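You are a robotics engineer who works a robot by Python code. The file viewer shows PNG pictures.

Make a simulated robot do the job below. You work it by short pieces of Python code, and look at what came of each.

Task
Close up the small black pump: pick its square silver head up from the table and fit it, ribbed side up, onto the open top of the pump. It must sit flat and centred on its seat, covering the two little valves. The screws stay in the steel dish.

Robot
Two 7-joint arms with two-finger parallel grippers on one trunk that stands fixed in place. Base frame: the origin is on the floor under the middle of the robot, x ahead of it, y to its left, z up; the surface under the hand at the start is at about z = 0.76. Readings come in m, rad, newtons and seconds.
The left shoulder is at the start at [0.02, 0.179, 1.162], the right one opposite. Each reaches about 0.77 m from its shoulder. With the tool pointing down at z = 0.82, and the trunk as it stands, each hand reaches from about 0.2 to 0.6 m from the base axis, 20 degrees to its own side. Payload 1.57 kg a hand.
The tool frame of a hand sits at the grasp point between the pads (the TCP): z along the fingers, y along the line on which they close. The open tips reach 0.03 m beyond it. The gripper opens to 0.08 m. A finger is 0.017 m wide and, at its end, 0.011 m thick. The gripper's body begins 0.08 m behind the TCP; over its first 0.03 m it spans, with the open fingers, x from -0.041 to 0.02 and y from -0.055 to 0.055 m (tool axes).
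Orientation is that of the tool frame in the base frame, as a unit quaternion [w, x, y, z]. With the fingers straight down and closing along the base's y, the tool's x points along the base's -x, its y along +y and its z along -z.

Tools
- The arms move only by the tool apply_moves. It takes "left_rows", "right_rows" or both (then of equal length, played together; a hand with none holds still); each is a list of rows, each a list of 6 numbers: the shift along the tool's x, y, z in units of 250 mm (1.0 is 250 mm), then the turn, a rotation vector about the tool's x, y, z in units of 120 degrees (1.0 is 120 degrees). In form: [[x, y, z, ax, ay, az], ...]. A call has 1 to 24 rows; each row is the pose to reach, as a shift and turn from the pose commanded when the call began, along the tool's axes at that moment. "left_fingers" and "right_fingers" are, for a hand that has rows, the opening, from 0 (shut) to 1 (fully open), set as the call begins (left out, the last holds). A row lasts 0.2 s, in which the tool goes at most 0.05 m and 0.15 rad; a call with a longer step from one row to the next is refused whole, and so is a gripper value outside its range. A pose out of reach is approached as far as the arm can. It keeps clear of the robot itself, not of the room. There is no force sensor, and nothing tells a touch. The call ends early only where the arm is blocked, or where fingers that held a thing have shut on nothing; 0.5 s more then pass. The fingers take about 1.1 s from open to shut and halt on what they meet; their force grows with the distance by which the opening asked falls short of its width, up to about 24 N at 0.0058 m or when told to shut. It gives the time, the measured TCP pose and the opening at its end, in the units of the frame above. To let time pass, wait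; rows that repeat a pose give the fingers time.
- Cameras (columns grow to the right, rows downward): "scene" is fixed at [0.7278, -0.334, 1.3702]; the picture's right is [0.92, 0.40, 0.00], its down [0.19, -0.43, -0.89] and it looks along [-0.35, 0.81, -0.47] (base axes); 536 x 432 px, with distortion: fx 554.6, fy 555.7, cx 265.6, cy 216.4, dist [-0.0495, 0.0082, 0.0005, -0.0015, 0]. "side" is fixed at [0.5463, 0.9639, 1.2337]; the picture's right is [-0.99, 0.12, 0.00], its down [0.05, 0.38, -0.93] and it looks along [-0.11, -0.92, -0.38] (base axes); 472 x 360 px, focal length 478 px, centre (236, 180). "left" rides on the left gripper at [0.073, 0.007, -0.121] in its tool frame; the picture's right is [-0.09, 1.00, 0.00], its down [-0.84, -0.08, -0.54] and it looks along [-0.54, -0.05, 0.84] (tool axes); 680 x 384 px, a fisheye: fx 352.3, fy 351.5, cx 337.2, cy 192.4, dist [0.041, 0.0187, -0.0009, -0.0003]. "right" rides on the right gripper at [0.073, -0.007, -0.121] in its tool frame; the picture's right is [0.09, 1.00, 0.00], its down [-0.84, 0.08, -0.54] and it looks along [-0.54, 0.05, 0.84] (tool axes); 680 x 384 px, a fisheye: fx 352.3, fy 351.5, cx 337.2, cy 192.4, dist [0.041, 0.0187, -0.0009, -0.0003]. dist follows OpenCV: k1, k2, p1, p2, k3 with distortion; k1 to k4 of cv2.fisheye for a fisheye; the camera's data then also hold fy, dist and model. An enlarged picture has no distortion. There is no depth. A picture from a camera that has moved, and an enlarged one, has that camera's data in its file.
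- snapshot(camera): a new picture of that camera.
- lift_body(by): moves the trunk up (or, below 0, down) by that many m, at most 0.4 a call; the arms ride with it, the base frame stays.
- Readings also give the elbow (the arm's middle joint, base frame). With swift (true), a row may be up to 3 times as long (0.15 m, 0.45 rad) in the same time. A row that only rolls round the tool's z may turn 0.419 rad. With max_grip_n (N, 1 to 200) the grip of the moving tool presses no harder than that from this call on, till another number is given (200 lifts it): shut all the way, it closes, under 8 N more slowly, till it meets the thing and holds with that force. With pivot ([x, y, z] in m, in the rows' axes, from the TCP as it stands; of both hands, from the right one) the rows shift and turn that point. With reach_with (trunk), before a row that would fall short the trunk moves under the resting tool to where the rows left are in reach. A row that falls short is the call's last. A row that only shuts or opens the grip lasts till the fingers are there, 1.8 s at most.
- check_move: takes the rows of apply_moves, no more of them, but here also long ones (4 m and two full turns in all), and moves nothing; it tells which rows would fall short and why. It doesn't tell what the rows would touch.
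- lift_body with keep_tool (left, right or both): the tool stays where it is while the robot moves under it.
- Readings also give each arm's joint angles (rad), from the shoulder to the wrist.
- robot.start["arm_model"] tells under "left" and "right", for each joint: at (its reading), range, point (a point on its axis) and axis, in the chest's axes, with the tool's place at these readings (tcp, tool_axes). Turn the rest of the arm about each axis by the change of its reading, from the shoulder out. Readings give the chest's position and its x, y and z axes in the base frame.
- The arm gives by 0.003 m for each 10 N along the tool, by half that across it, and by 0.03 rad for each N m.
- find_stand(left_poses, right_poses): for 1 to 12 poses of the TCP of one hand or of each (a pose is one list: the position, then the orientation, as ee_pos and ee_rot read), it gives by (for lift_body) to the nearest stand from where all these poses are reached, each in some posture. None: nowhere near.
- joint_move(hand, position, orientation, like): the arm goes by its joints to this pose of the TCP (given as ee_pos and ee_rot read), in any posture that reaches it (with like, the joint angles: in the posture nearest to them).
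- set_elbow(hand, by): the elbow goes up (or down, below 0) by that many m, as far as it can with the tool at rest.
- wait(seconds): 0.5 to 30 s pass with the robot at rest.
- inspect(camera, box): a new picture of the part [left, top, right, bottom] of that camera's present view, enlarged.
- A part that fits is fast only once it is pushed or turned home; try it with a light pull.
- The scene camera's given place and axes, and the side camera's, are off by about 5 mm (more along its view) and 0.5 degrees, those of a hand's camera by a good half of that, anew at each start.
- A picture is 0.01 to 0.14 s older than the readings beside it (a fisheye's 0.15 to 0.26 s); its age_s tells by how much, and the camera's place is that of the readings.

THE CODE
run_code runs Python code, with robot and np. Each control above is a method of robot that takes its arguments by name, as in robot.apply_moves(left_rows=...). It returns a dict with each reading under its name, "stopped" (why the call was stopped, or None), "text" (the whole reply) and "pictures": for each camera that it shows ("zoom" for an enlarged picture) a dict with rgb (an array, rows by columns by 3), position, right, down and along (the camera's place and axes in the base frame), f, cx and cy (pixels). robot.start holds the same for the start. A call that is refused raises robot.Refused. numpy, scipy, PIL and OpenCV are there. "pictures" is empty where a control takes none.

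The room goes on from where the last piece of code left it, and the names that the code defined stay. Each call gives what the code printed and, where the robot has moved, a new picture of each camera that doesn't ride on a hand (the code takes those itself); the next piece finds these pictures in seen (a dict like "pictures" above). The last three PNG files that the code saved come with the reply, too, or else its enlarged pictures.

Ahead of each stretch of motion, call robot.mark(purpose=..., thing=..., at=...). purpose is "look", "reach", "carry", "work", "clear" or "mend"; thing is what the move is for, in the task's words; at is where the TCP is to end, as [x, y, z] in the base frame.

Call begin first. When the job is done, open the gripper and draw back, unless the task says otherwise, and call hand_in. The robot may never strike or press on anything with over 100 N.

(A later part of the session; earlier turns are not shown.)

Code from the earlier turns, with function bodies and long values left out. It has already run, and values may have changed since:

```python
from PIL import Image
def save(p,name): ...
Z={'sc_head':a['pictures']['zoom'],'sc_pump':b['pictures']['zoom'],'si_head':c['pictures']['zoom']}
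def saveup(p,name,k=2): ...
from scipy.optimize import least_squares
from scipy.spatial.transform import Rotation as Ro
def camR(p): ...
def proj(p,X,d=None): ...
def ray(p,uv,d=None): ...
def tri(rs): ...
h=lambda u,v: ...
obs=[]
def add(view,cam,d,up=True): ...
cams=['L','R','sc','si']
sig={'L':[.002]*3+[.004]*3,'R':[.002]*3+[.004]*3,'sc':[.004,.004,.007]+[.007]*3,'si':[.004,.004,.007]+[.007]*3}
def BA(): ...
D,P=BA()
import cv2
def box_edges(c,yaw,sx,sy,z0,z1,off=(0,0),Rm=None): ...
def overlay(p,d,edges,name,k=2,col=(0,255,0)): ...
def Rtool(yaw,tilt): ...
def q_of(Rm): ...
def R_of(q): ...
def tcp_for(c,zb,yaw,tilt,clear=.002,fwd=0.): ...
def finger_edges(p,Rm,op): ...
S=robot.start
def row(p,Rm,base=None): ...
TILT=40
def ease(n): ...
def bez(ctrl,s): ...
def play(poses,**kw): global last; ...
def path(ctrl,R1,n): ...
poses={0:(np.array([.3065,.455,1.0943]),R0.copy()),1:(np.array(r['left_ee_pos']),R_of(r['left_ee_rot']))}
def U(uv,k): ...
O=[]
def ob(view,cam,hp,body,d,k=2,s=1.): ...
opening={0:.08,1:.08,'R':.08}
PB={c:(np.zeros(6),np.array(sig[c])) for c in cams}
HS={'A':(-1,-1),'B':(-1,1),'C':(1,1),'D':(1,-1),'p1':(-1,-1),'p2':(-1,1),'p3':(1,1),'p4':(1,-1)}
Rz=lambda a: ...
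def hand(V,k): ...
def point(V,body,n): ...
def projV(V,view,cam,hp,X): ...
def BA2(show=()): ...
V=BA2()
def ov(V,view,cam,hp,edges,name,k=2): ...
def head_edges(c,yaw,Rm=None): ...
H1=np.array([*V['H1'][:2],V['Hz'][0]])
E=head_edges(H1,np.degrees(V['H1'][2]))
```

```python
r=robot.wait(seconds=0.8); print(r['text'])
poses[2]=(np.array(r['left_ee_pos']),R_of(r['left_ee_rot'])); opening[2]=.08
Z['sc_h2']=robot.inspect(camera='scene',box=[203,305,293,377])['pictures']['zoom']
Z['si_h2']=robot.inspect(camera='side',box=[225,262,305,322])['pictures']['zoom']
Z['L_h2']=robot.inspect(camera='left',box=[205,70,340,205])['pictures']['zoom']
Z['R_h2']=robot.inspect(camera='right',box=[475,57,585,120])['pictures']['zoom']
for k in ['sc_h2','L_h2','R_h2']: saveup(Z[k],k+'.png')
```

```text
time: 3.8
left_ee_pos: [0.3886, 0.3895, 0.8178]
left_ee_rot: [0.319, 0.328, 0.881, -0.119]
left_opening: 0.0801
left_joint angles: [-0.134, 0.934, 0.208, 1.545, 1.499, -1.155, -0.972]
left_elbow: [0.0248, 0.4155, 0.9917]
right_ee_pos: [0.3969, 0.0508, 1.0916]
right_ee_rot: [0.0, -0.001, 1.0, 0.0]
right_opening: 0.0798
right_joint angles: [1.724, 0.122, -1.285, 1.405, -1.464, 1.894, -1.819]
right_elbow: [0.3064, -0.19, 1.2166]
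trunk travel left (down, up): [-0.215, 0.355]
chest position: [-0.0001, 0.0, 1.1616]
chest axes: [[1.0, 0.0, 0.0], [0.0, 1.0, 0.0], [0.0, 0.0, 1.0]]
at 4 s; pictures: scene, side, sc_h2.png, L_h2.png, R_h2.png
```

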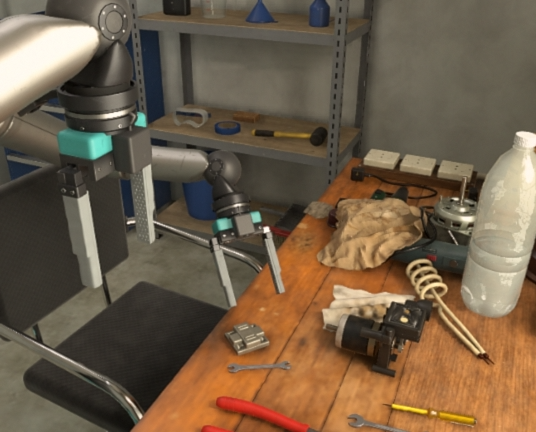

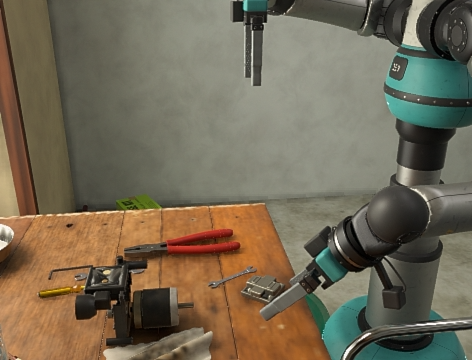

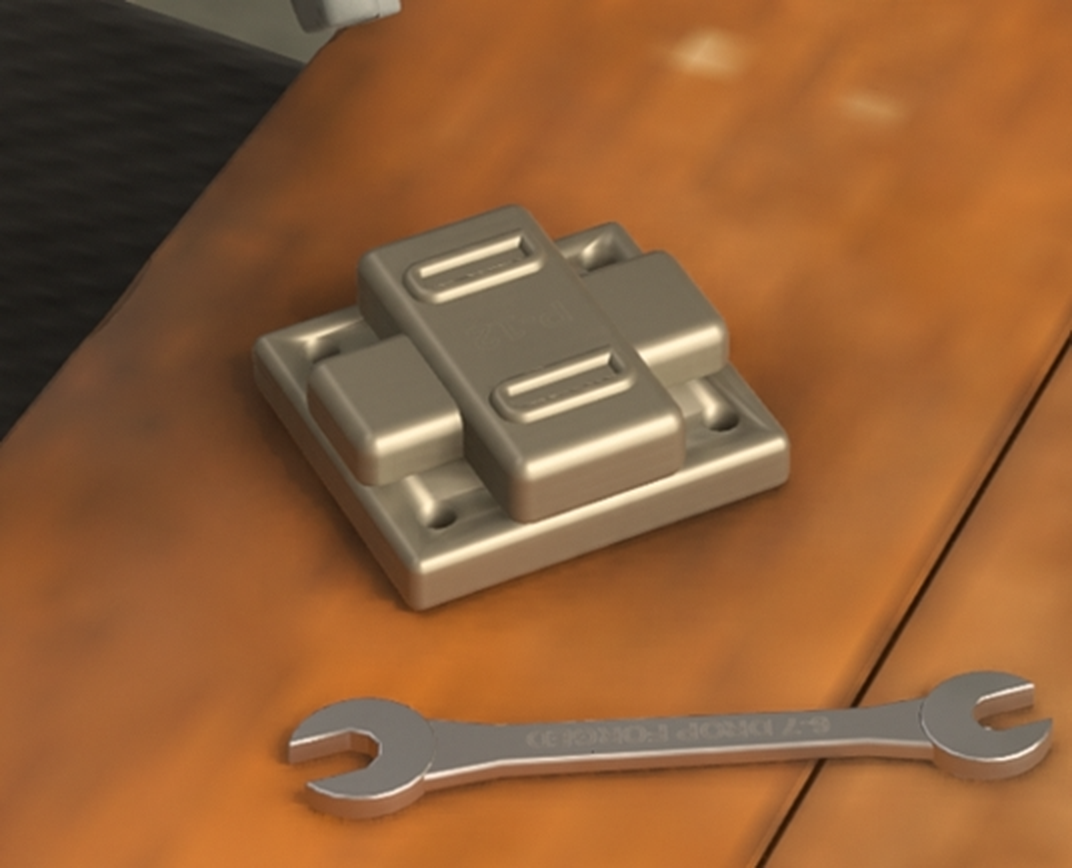

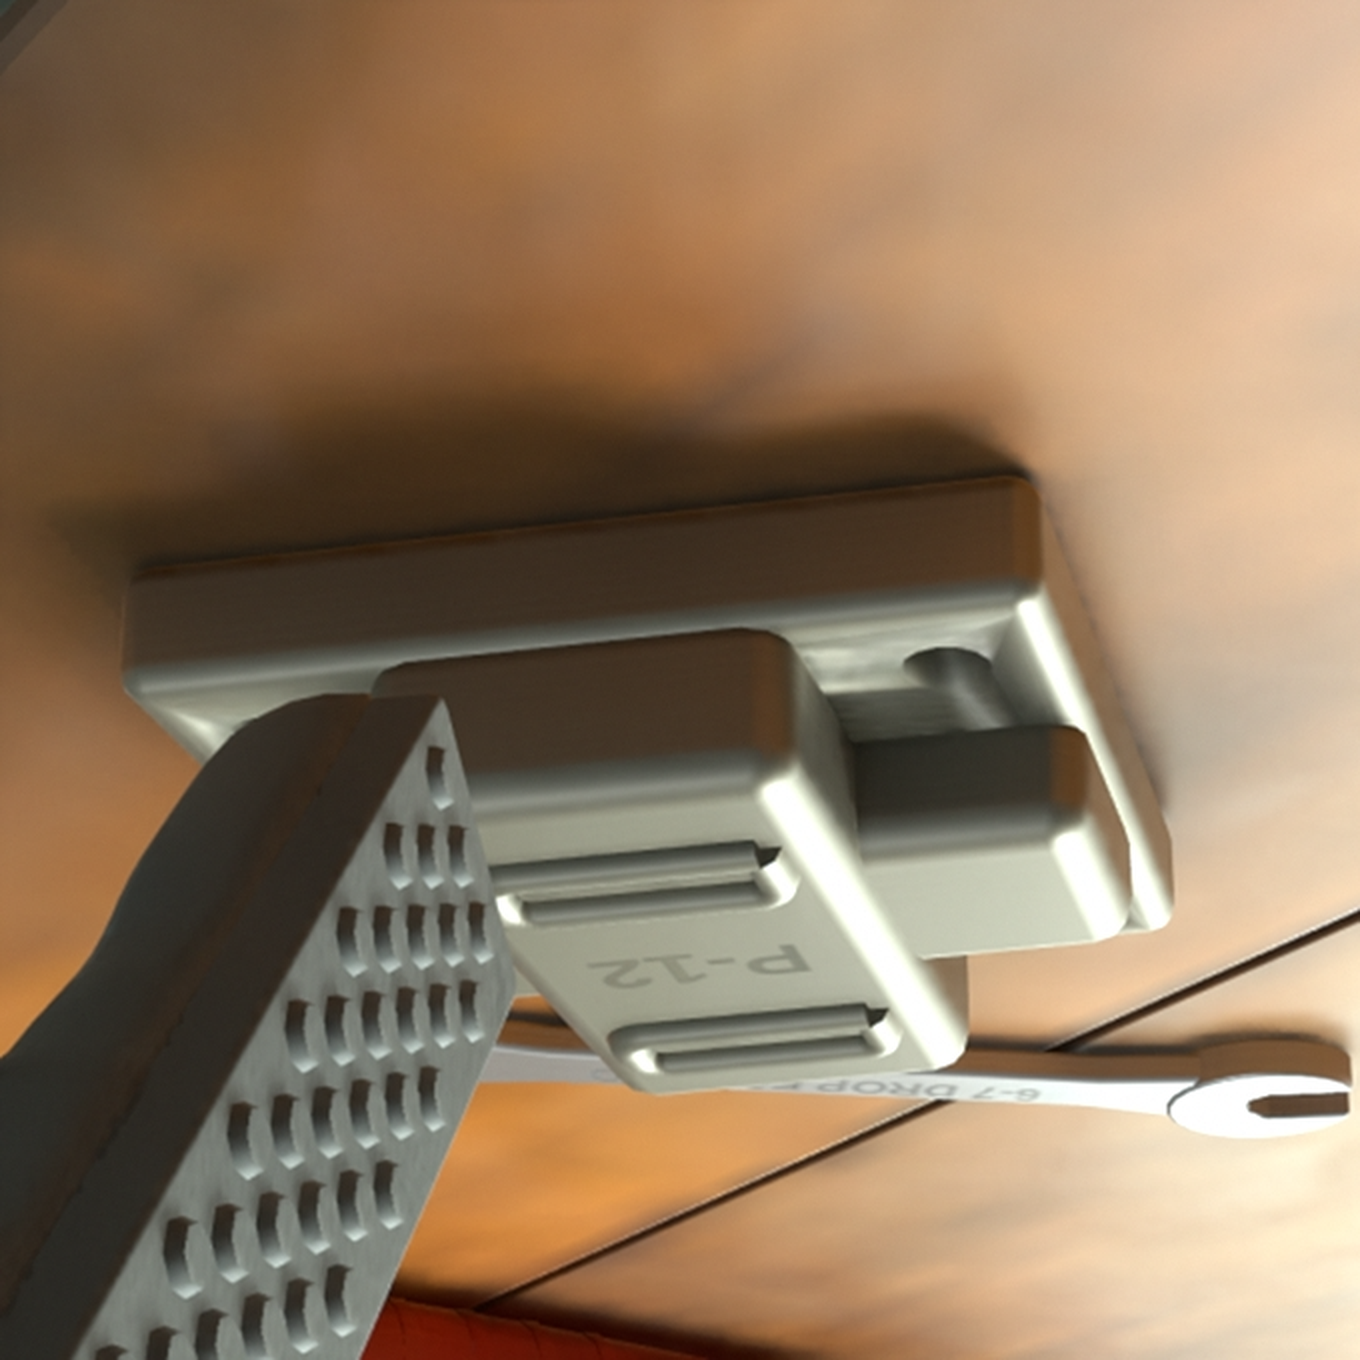

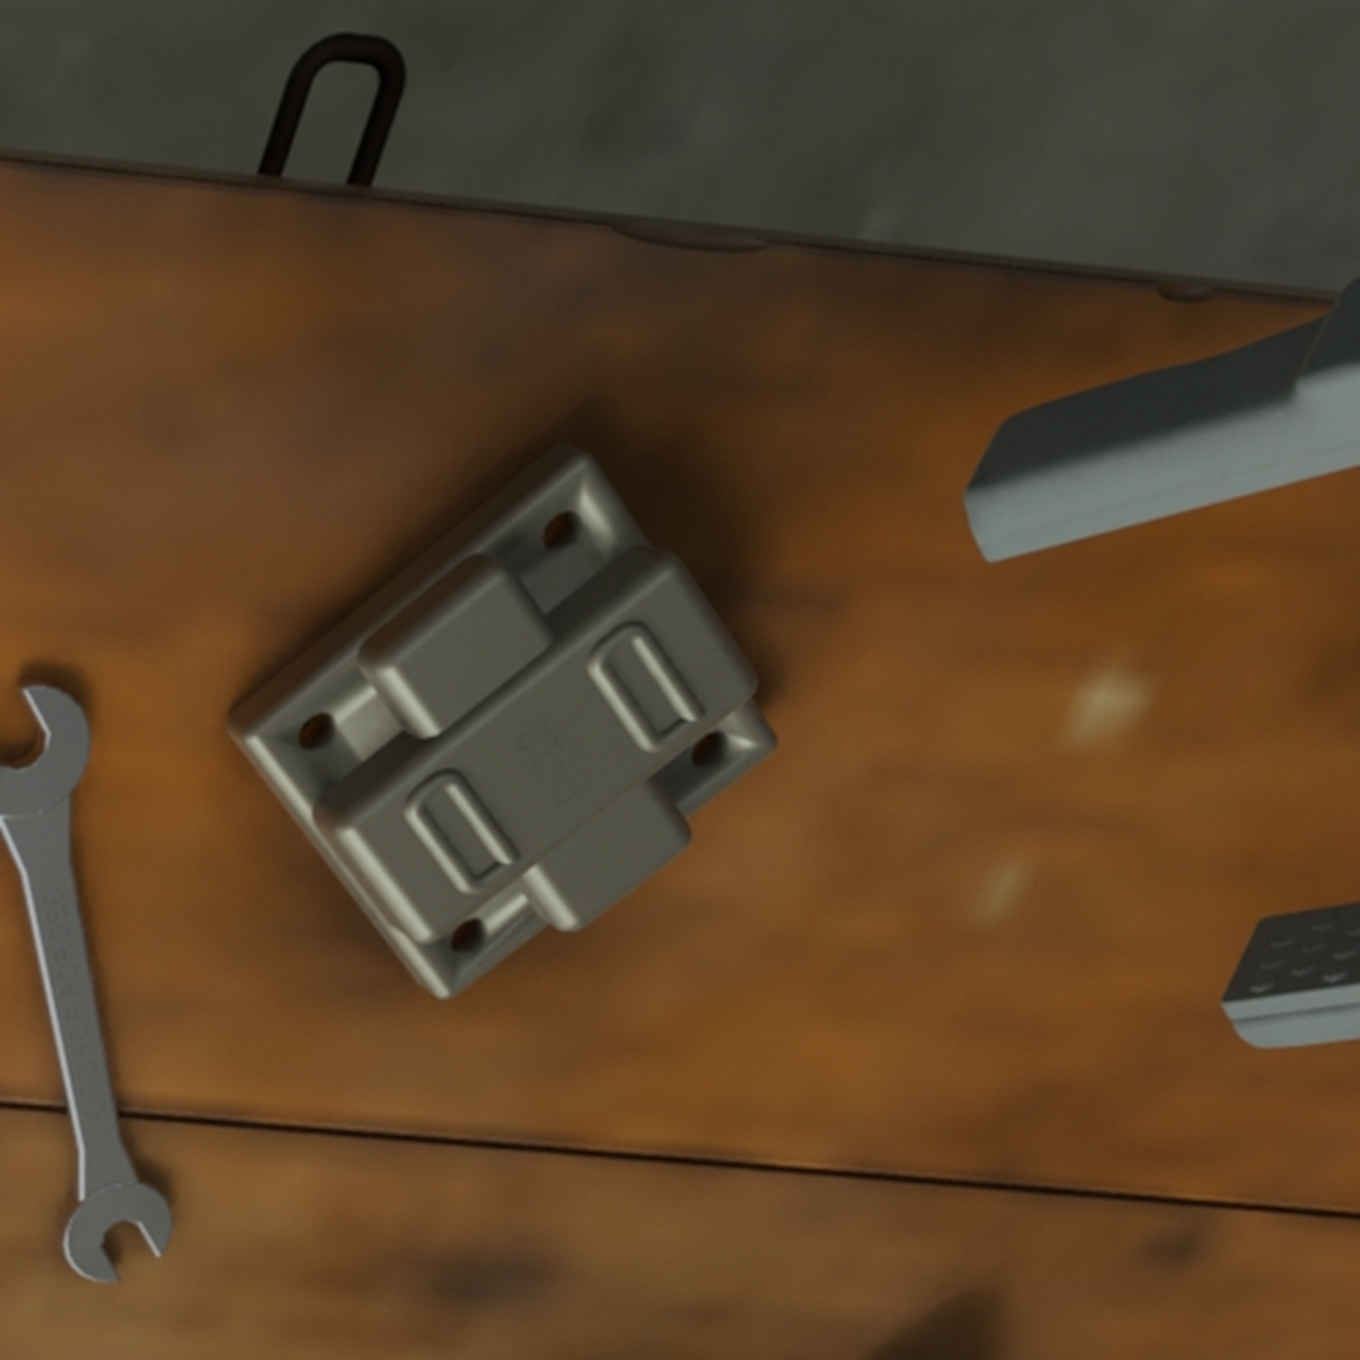

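```python
saveup(Z['si_h2'],'si_h2.png')
```

```text
at 4 s; pictures: si_h2.png
```

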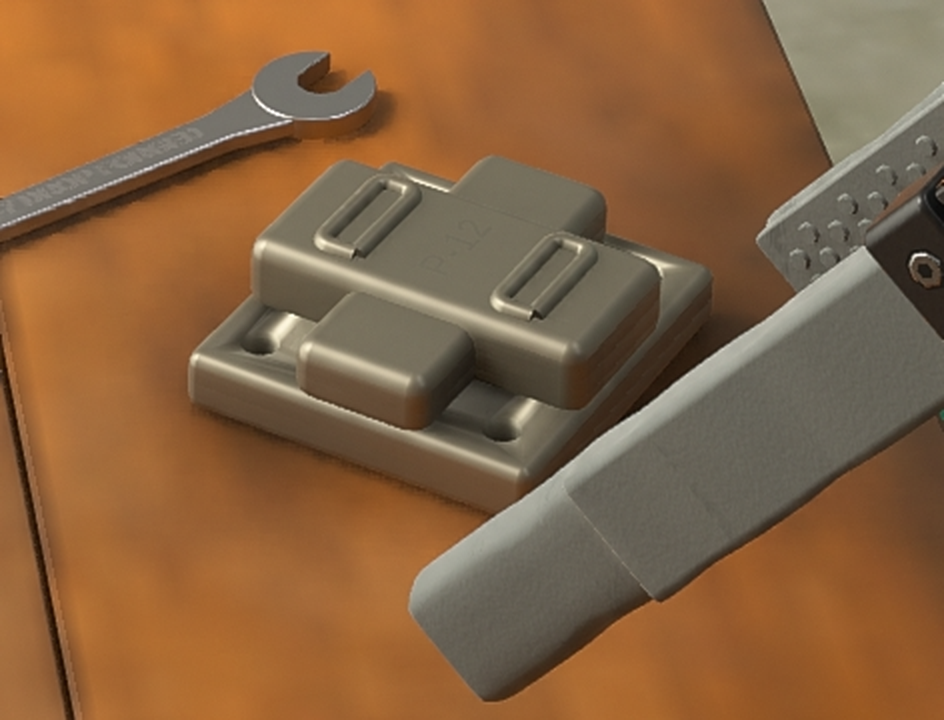

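```python
O[:]=[o for o in O if o[3]!='H1']; PB.pop('H1')
PB['H2']=(np.array([.413,.308,np.radians(-38)]),None); PB['hp2']=PB['hp1']
ob('sc_h2','sc',2,'H2',dict(D=(440,516),C=(721,419)))
ob('R_h2','R',2,'H2',dict(A=(560,529),B=(707,748),C=(467,935),D=(315,731)))
ob('si_h2','si',2,'H2',dict(C=(260,343),B=(501,428)))
ob('L_h2','L',2,'H2',dict(B=(947,666)),s=2)
ob('R_h2','R',2,'F2',{'--':(990,562),'-+':(1221,1004),'++':(1262,918)})
ob('si_h2','si',2,'F2',{'--':(755,239)})
ob('L_h2','L',2,'F2',{'+-':(443,695),'--':(517,990)},s=2.5)
V=BA2()
H2=np.array([*V['H2'][:2],V['Hz'][0]]); yawH=np.degrees(V['H2'][2]); print(H2,yawH,np.degrees(V['S'][3]))
E=head_edges(H2,yawH)
ov(V,'L_h2','L',2,E,'o1.png'); ov(V,'sc_h2','sc',2,E,'o2.png'); ov(V,'si_h2','si',2,E,'o3.png')
```

```text
cost 22.06446970216948
L [ 0.0027  0.0039  0.0026  0.0008 -0.0009 -0.0003] +- [0.0004 0.0007 0.0009 0.0022 0.0022 0.0018]
R [-0.0004 -0.0014  0.0013  0.0013  0.0038 -0.0029] +- [0.0012 0.0014 0.0014 0.0026 0.0022 0.0021]
sc [-0.0005 -0.0013 -0.0002 -0.0018  0.0014 -0.0046] +- [0.0015 0.0014 0.0016 0.0015 0.0016 0.0016]
si [ 0.     -0.0019 -0.0012 -0.0008  0.006   0.0006] +- [0.0018 0.0017 0.0014 0.0021 0.0025 0.0019]
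hp0 [-0.0001  0.0001  0.0002  0.0004  0.001  -0.0006] +- [0.0004 0.0004 0.0004 0.0017 0.0018 0.0018]
hp1 [ 0.0001  0.0001 -0.0001 -0.0002  0.0002  0.0004] +- [0.0003 0.0004 0.0004 0.0019 0.0019 0.0017]
hpR [ 0.      0.      0.      0.     -0.0001  0.    ] +- [0.0005 0.0005 0.0005 0.002  0.002  0.002 ]
fing [0.0082 0.0008 0.0287] +- [0.0001 0.0001 0.0009]
holes [0.019  0.0215] +- [0.0001 0.0001]
H0 [ 0.4018  0.383  -0.7125] +- [0.0005 0.0005 0.0034]
Hz [0.7698] +- [0.0008]
S [ 0.6553  0.3659  0.8499 -0.0024] +- [0.0007 0.0007 0.0008 0.0033]
v1 [0.6551 0.3549 0.8494] +- [0.0007 0.0007 0.0008]
v2 [0.6552 0.3768 0.8492] +- [0.0007 0.0007 0.0008]
post [0.6399 0.3201 0.8525] +- [0.0007 0.0007 0.0008]
H2 [ 0.4147  0.3087 -0.6708] +- [0.0005 0.0005 0.0041]
hp2 [-0.     -0.0002 -0.     -0.0006  0.0002 -0.0004] +- [0.0003 0.0004 0.0004 0.0019 0.0019 0.0017]
res sc_1 F1 -- [ 0.9 -1.5]
res sc_1 F1 -+ [ 0.6 -1.6]
[0.41474931 0.30872284 0.76980501] -38.436695548966796 -0.13713331487550273
at 4 s; pictures: o1.png, o2.png, o3.png
```

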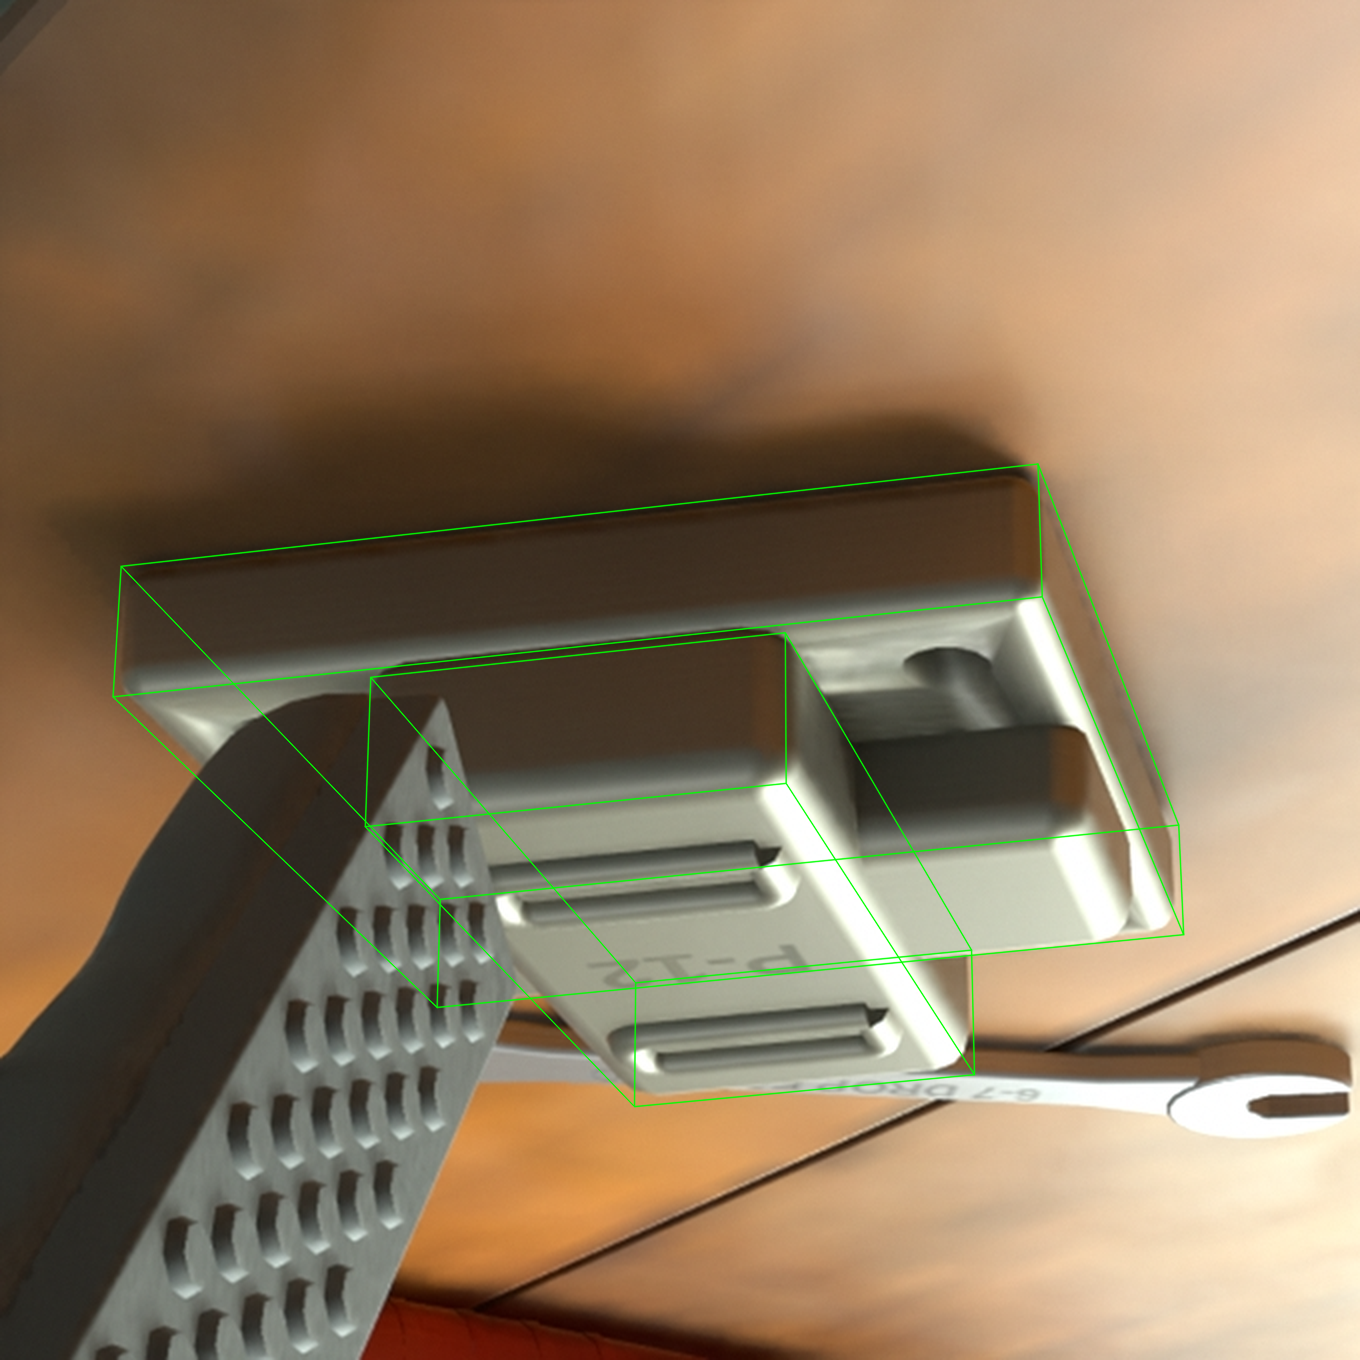

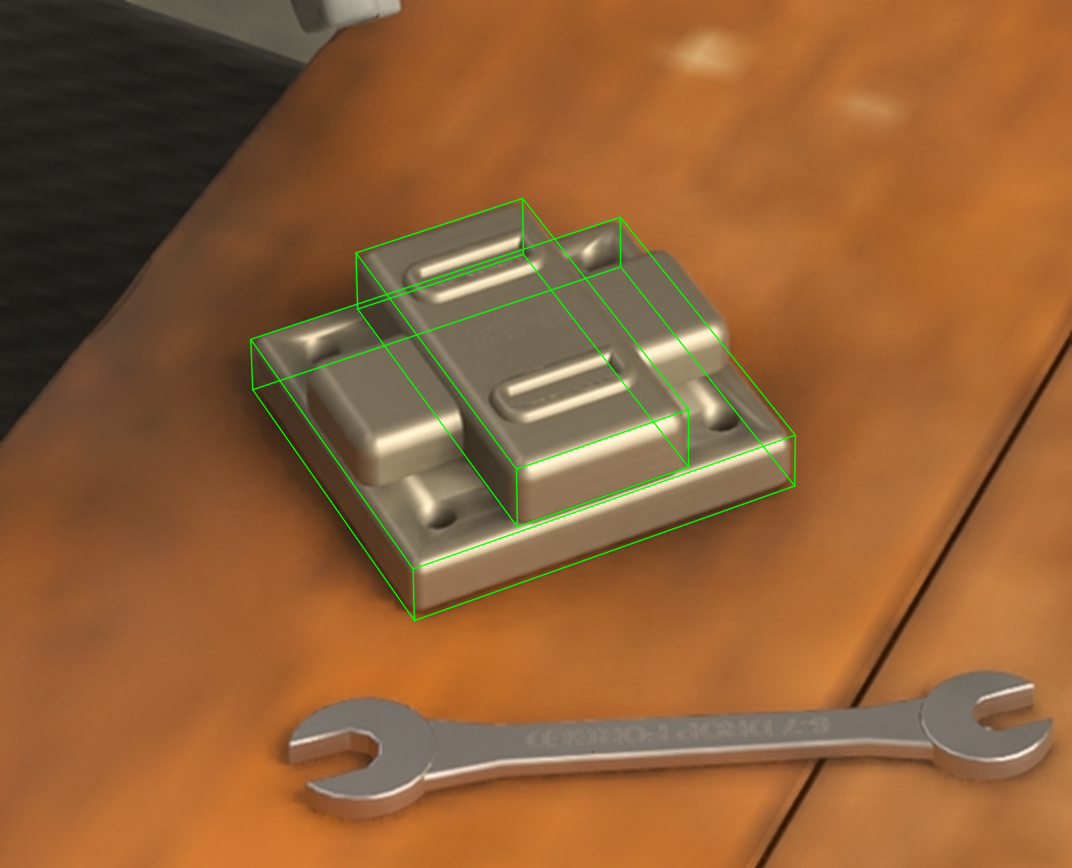

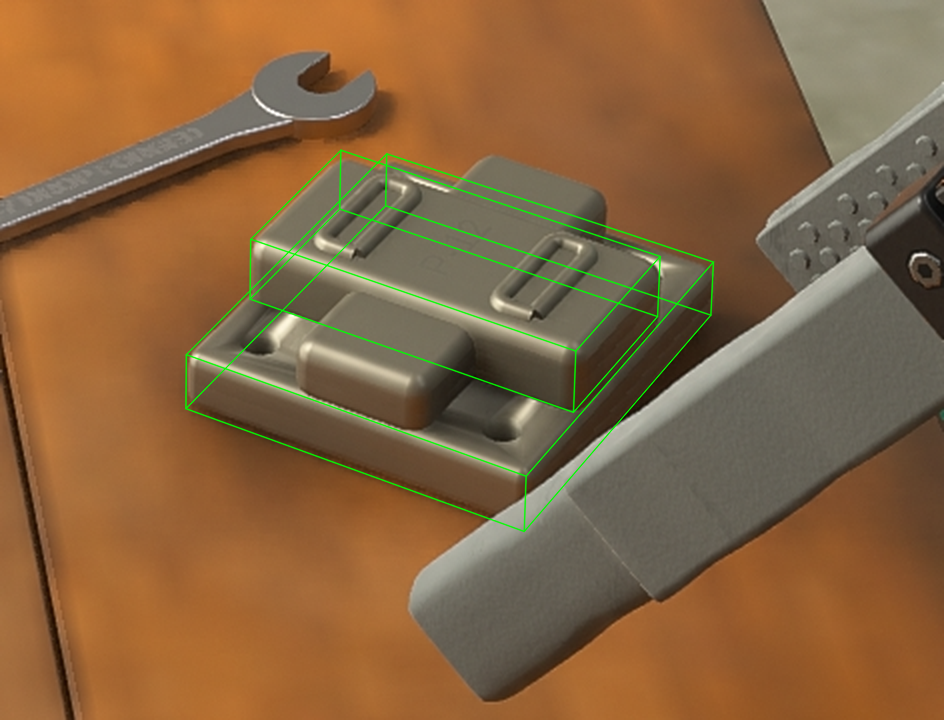

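```python
ZT=H2[2]-.009
pg,Rg=tcp_for(H2,ZT,yawH,TILT,clear=.0015,fwd=-.0005)
pg=pg+np.array([.0007,.0004,.0002])
fw=Rz(np.radians(yawH))@[1,0,0]; lat=Rz(np.radians(yawH))@[0,1,0]
pp=path([pg-.055*fw+[0,0,.028],pg-.035*fw+[0,0,.028],pg-.012*fw+[0,0,.016],pg],Rg,7)
for p,Rm in pp:
    c=p+Rm@[.0085,-.04,.03]-H2; print(np.round([c@fw,c@lat,c[2]+.009],4))
robot.mark(purpose='reach',thing='square silver pump head',at=list(pg))
r=play(pp)
poses[3]=(np.array(r['left_ee_pos']),R_of(r['left_ee_rot'])); opening[3]=.08
Z['sc_h3']=robot.inspect(camera='scene',box=[203,300,293,372])['pictures']['zoom']
Z['si_h3']=robot.inspect(camera='side',box=[222,258,302,318])['pictures']['zoom']
Z['L_h3']=robot.inspect(camera='left',box=[225,40,445,260])['pictures']['zoom']
for k in ['sc_h3','si_h3','L_h3']: saveup(Z[k],k+'.png')
```

```text
[-0.0583 -0.0022  0.0289]
[-0.0534 -0.0202  0.0289]
[-0.0421 -0.0332  0.0271]
[-0.0266 -0.0383  0.0217]
[-0.0122 -0.0393  0.0132]
[-0.0032 -0.0393  0.0052]
[-0.0002 -0.0393  0.0017]
time: 5.7
left_ee_pos: [0.4064, 0.3183, 0.7911]
left_ee_rot: [0.321, 0.311, 0.887, -0.113]
left_opening: 0.0801
left_joint angles: [-0.087, 0.831, 0.049, 1.686, 1.281, -1.047, -0.738]
left_elbow: [0.0318, 0.3943, 0.9639]
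right_ee_pos: [0.3969, 0.0508, 1.0916]
right_ee_rot: [0.0, -0.001, 1.0, 0.0]
right_opening: 0.0798
right_joint angles: [1.724, 0.122, -1.285, 1.405, -1.464, 1.894, -1.819]
right_elbow: [0.3064, -0.19, 1.2166]
left joints allow a turn about the tool's z of: [2.269, -5.76]
trunk travel left (down, up): [-0.215, 0.355]
chest position: [-0.0001, 0.0, 1.1616]
chest axes: [[1.0, 0.0, 0.0], [0.0, 1.0, 0.0], [0.0, 0.0, 1.0]]
stopped None err mm [1.35 0.93 0.15] rot deg [ 0.09  0.18 -0.22]
at 6 s; pictures: scene, side, sc_h3.png, si_h3.png, L_h3.png
```

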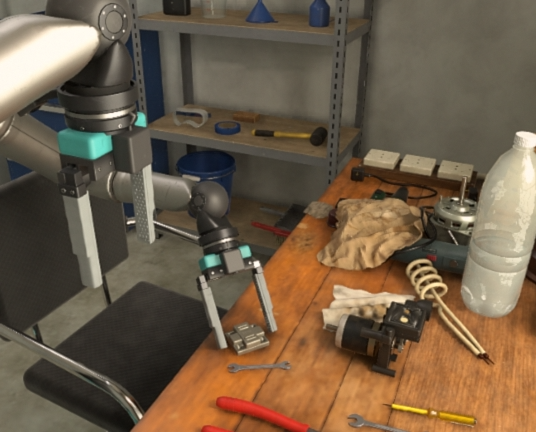

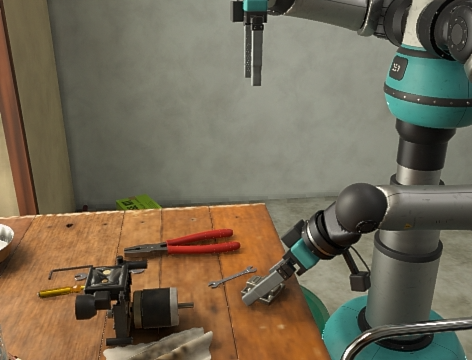

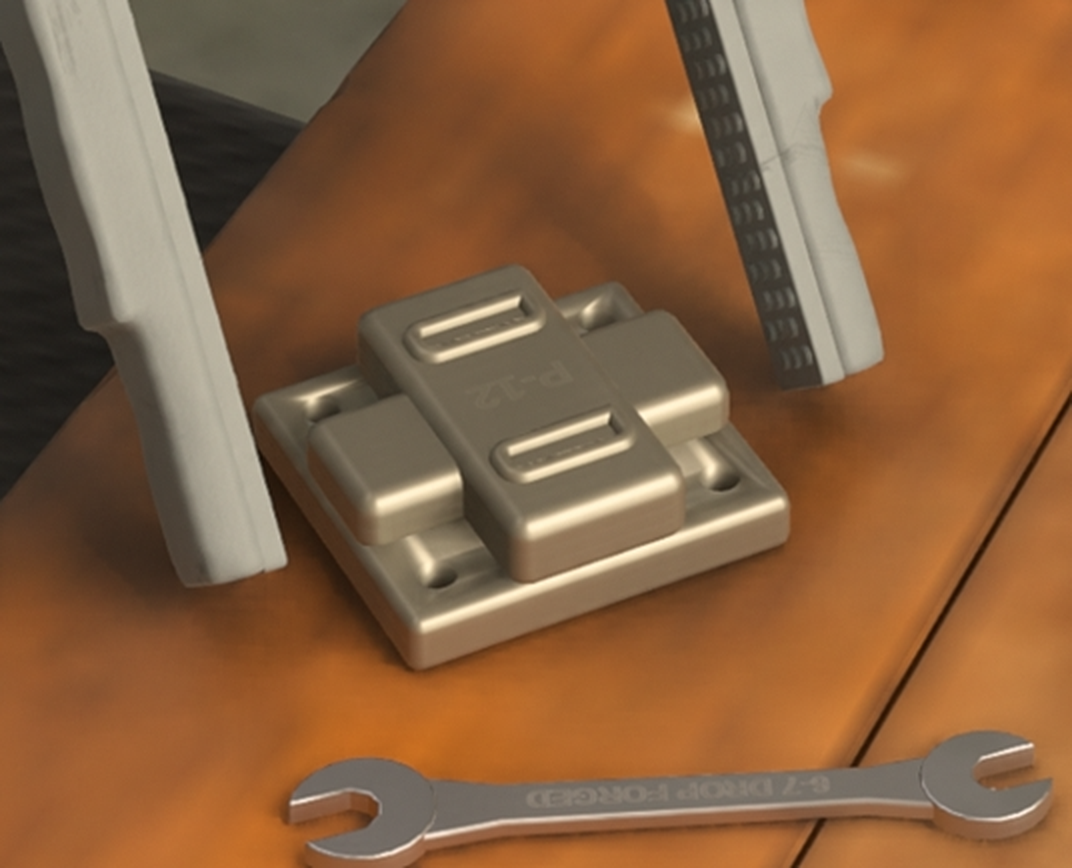

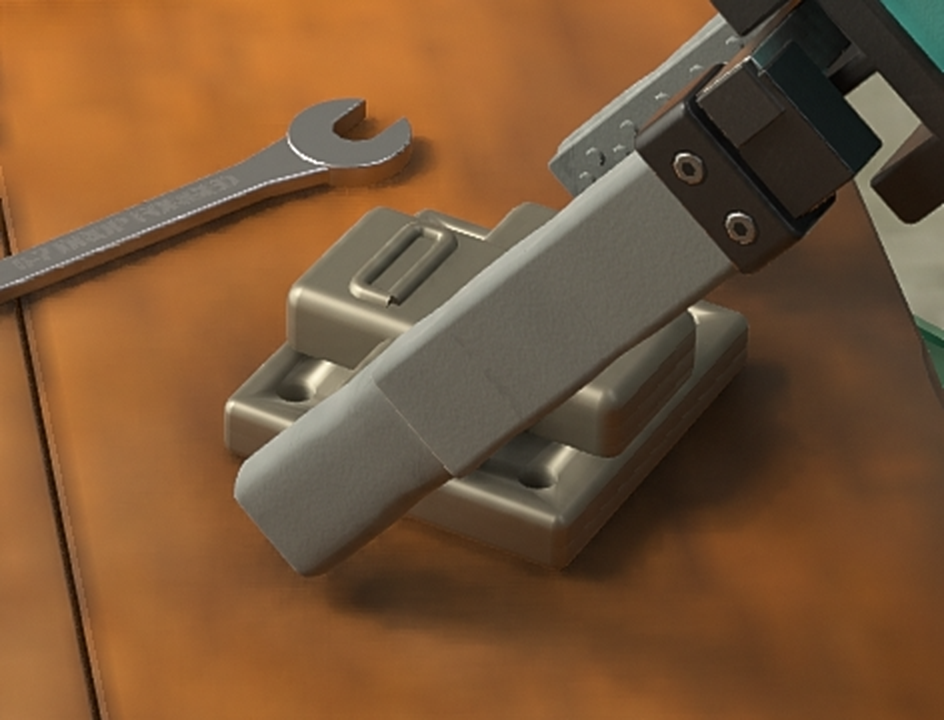

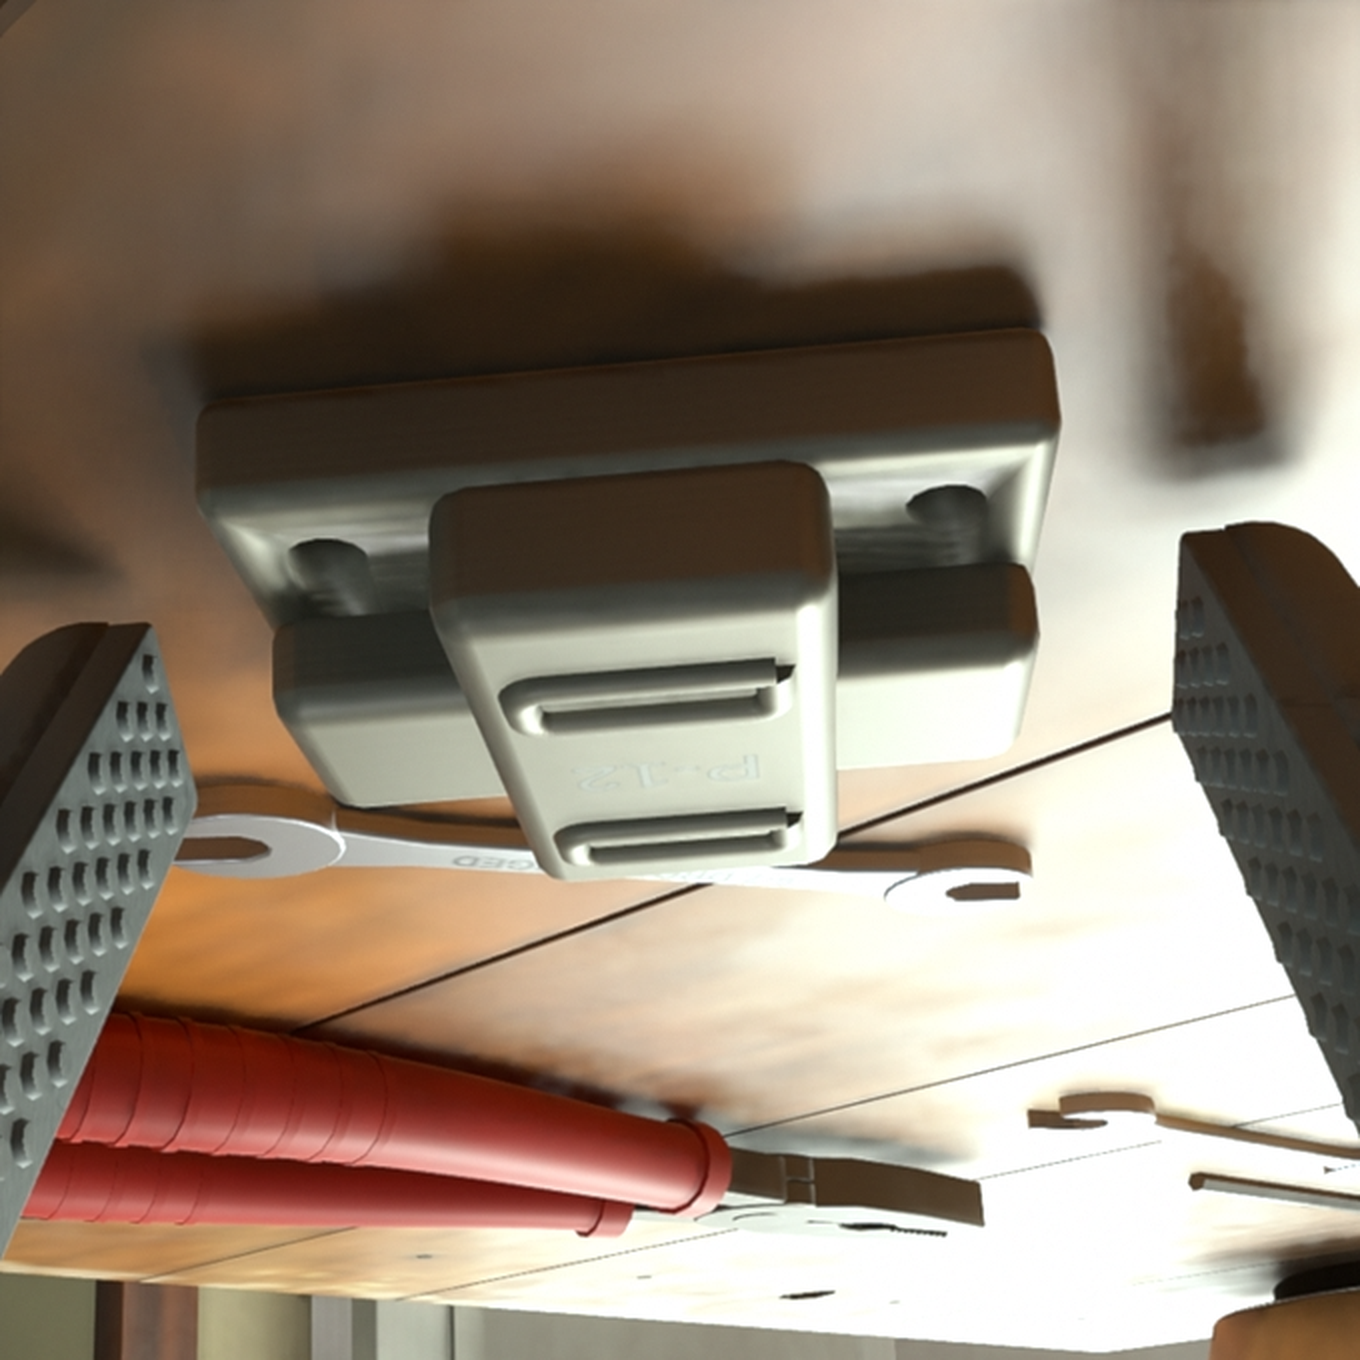

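```python
pg2=pg-.0016*lat+[0,0,-.0005]
robot.mark(purpose='reach',thing='square silver pump head',at=list(pg2))
r=play([(pg2,Rg)]*2,left_fingers=0.0)
poses[4]=(np.array(r['left_ee_pos']),R_of(r['left_ee_rot'])); opening[4]=r['left_opening']
Z['sc_h4']=robot.inspect(camera='scene',box=[203,300,293,372])['pictures']['zoom']
Z['si_h4']=robot.inspect(camera='side',box=[222,258,302,318])['pictures']['zoom']
Z['L_h4']=robot.inspect(camera='left',box=[225,40,445,260])['pictures']['zoom']
for k in ['sc_h4','si_h4','L_h4']: saveup(Z[k],k+'.png')
```

```text
time: 6.7
left_ee_pos: [0.404, 0.3163, 0.7901]
left_ee_rot: [0.323, 0.31, 0.887, -0.114]
left_opening: 0.0571
left_joint angles: [-0.098, 0.829, 0.051, 1.695, 1.278, -1.042, -0.735]
left_elbow: [0.0281, 0.395, 0.9644]
right_ee_pos: [0.397, 0.0508, 1.0916]
right_ee_rot: [0.0, -0.001, 1.0, 0.0]
right_opening: 0.0798
right_joint angles: [1.724, 0.122, -1.285, 1.405, -1.464, 1.894, -1.819]
right_elbow: [0.3064, -0.19, 1.2166]
left joints allow a turn about the tool's z of: [2.269, -5.76]
trunk travel left (down, up): [-0.215, 0.355]
chest position: [-0.0001, 0.0, 1.1616]
chest axes: [[1.0, 0.0, 0.0], [0.0, 1.0, 0.0], [0.0, 0.0, 1.0]]
stopped None err mm [-0.06  0.18 -0.35] rot deg [-0.12  0.03 -0.13]
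at 7 s; pictures: scene, side, sc_h4.png, si_h4.png, L_h4.png
```

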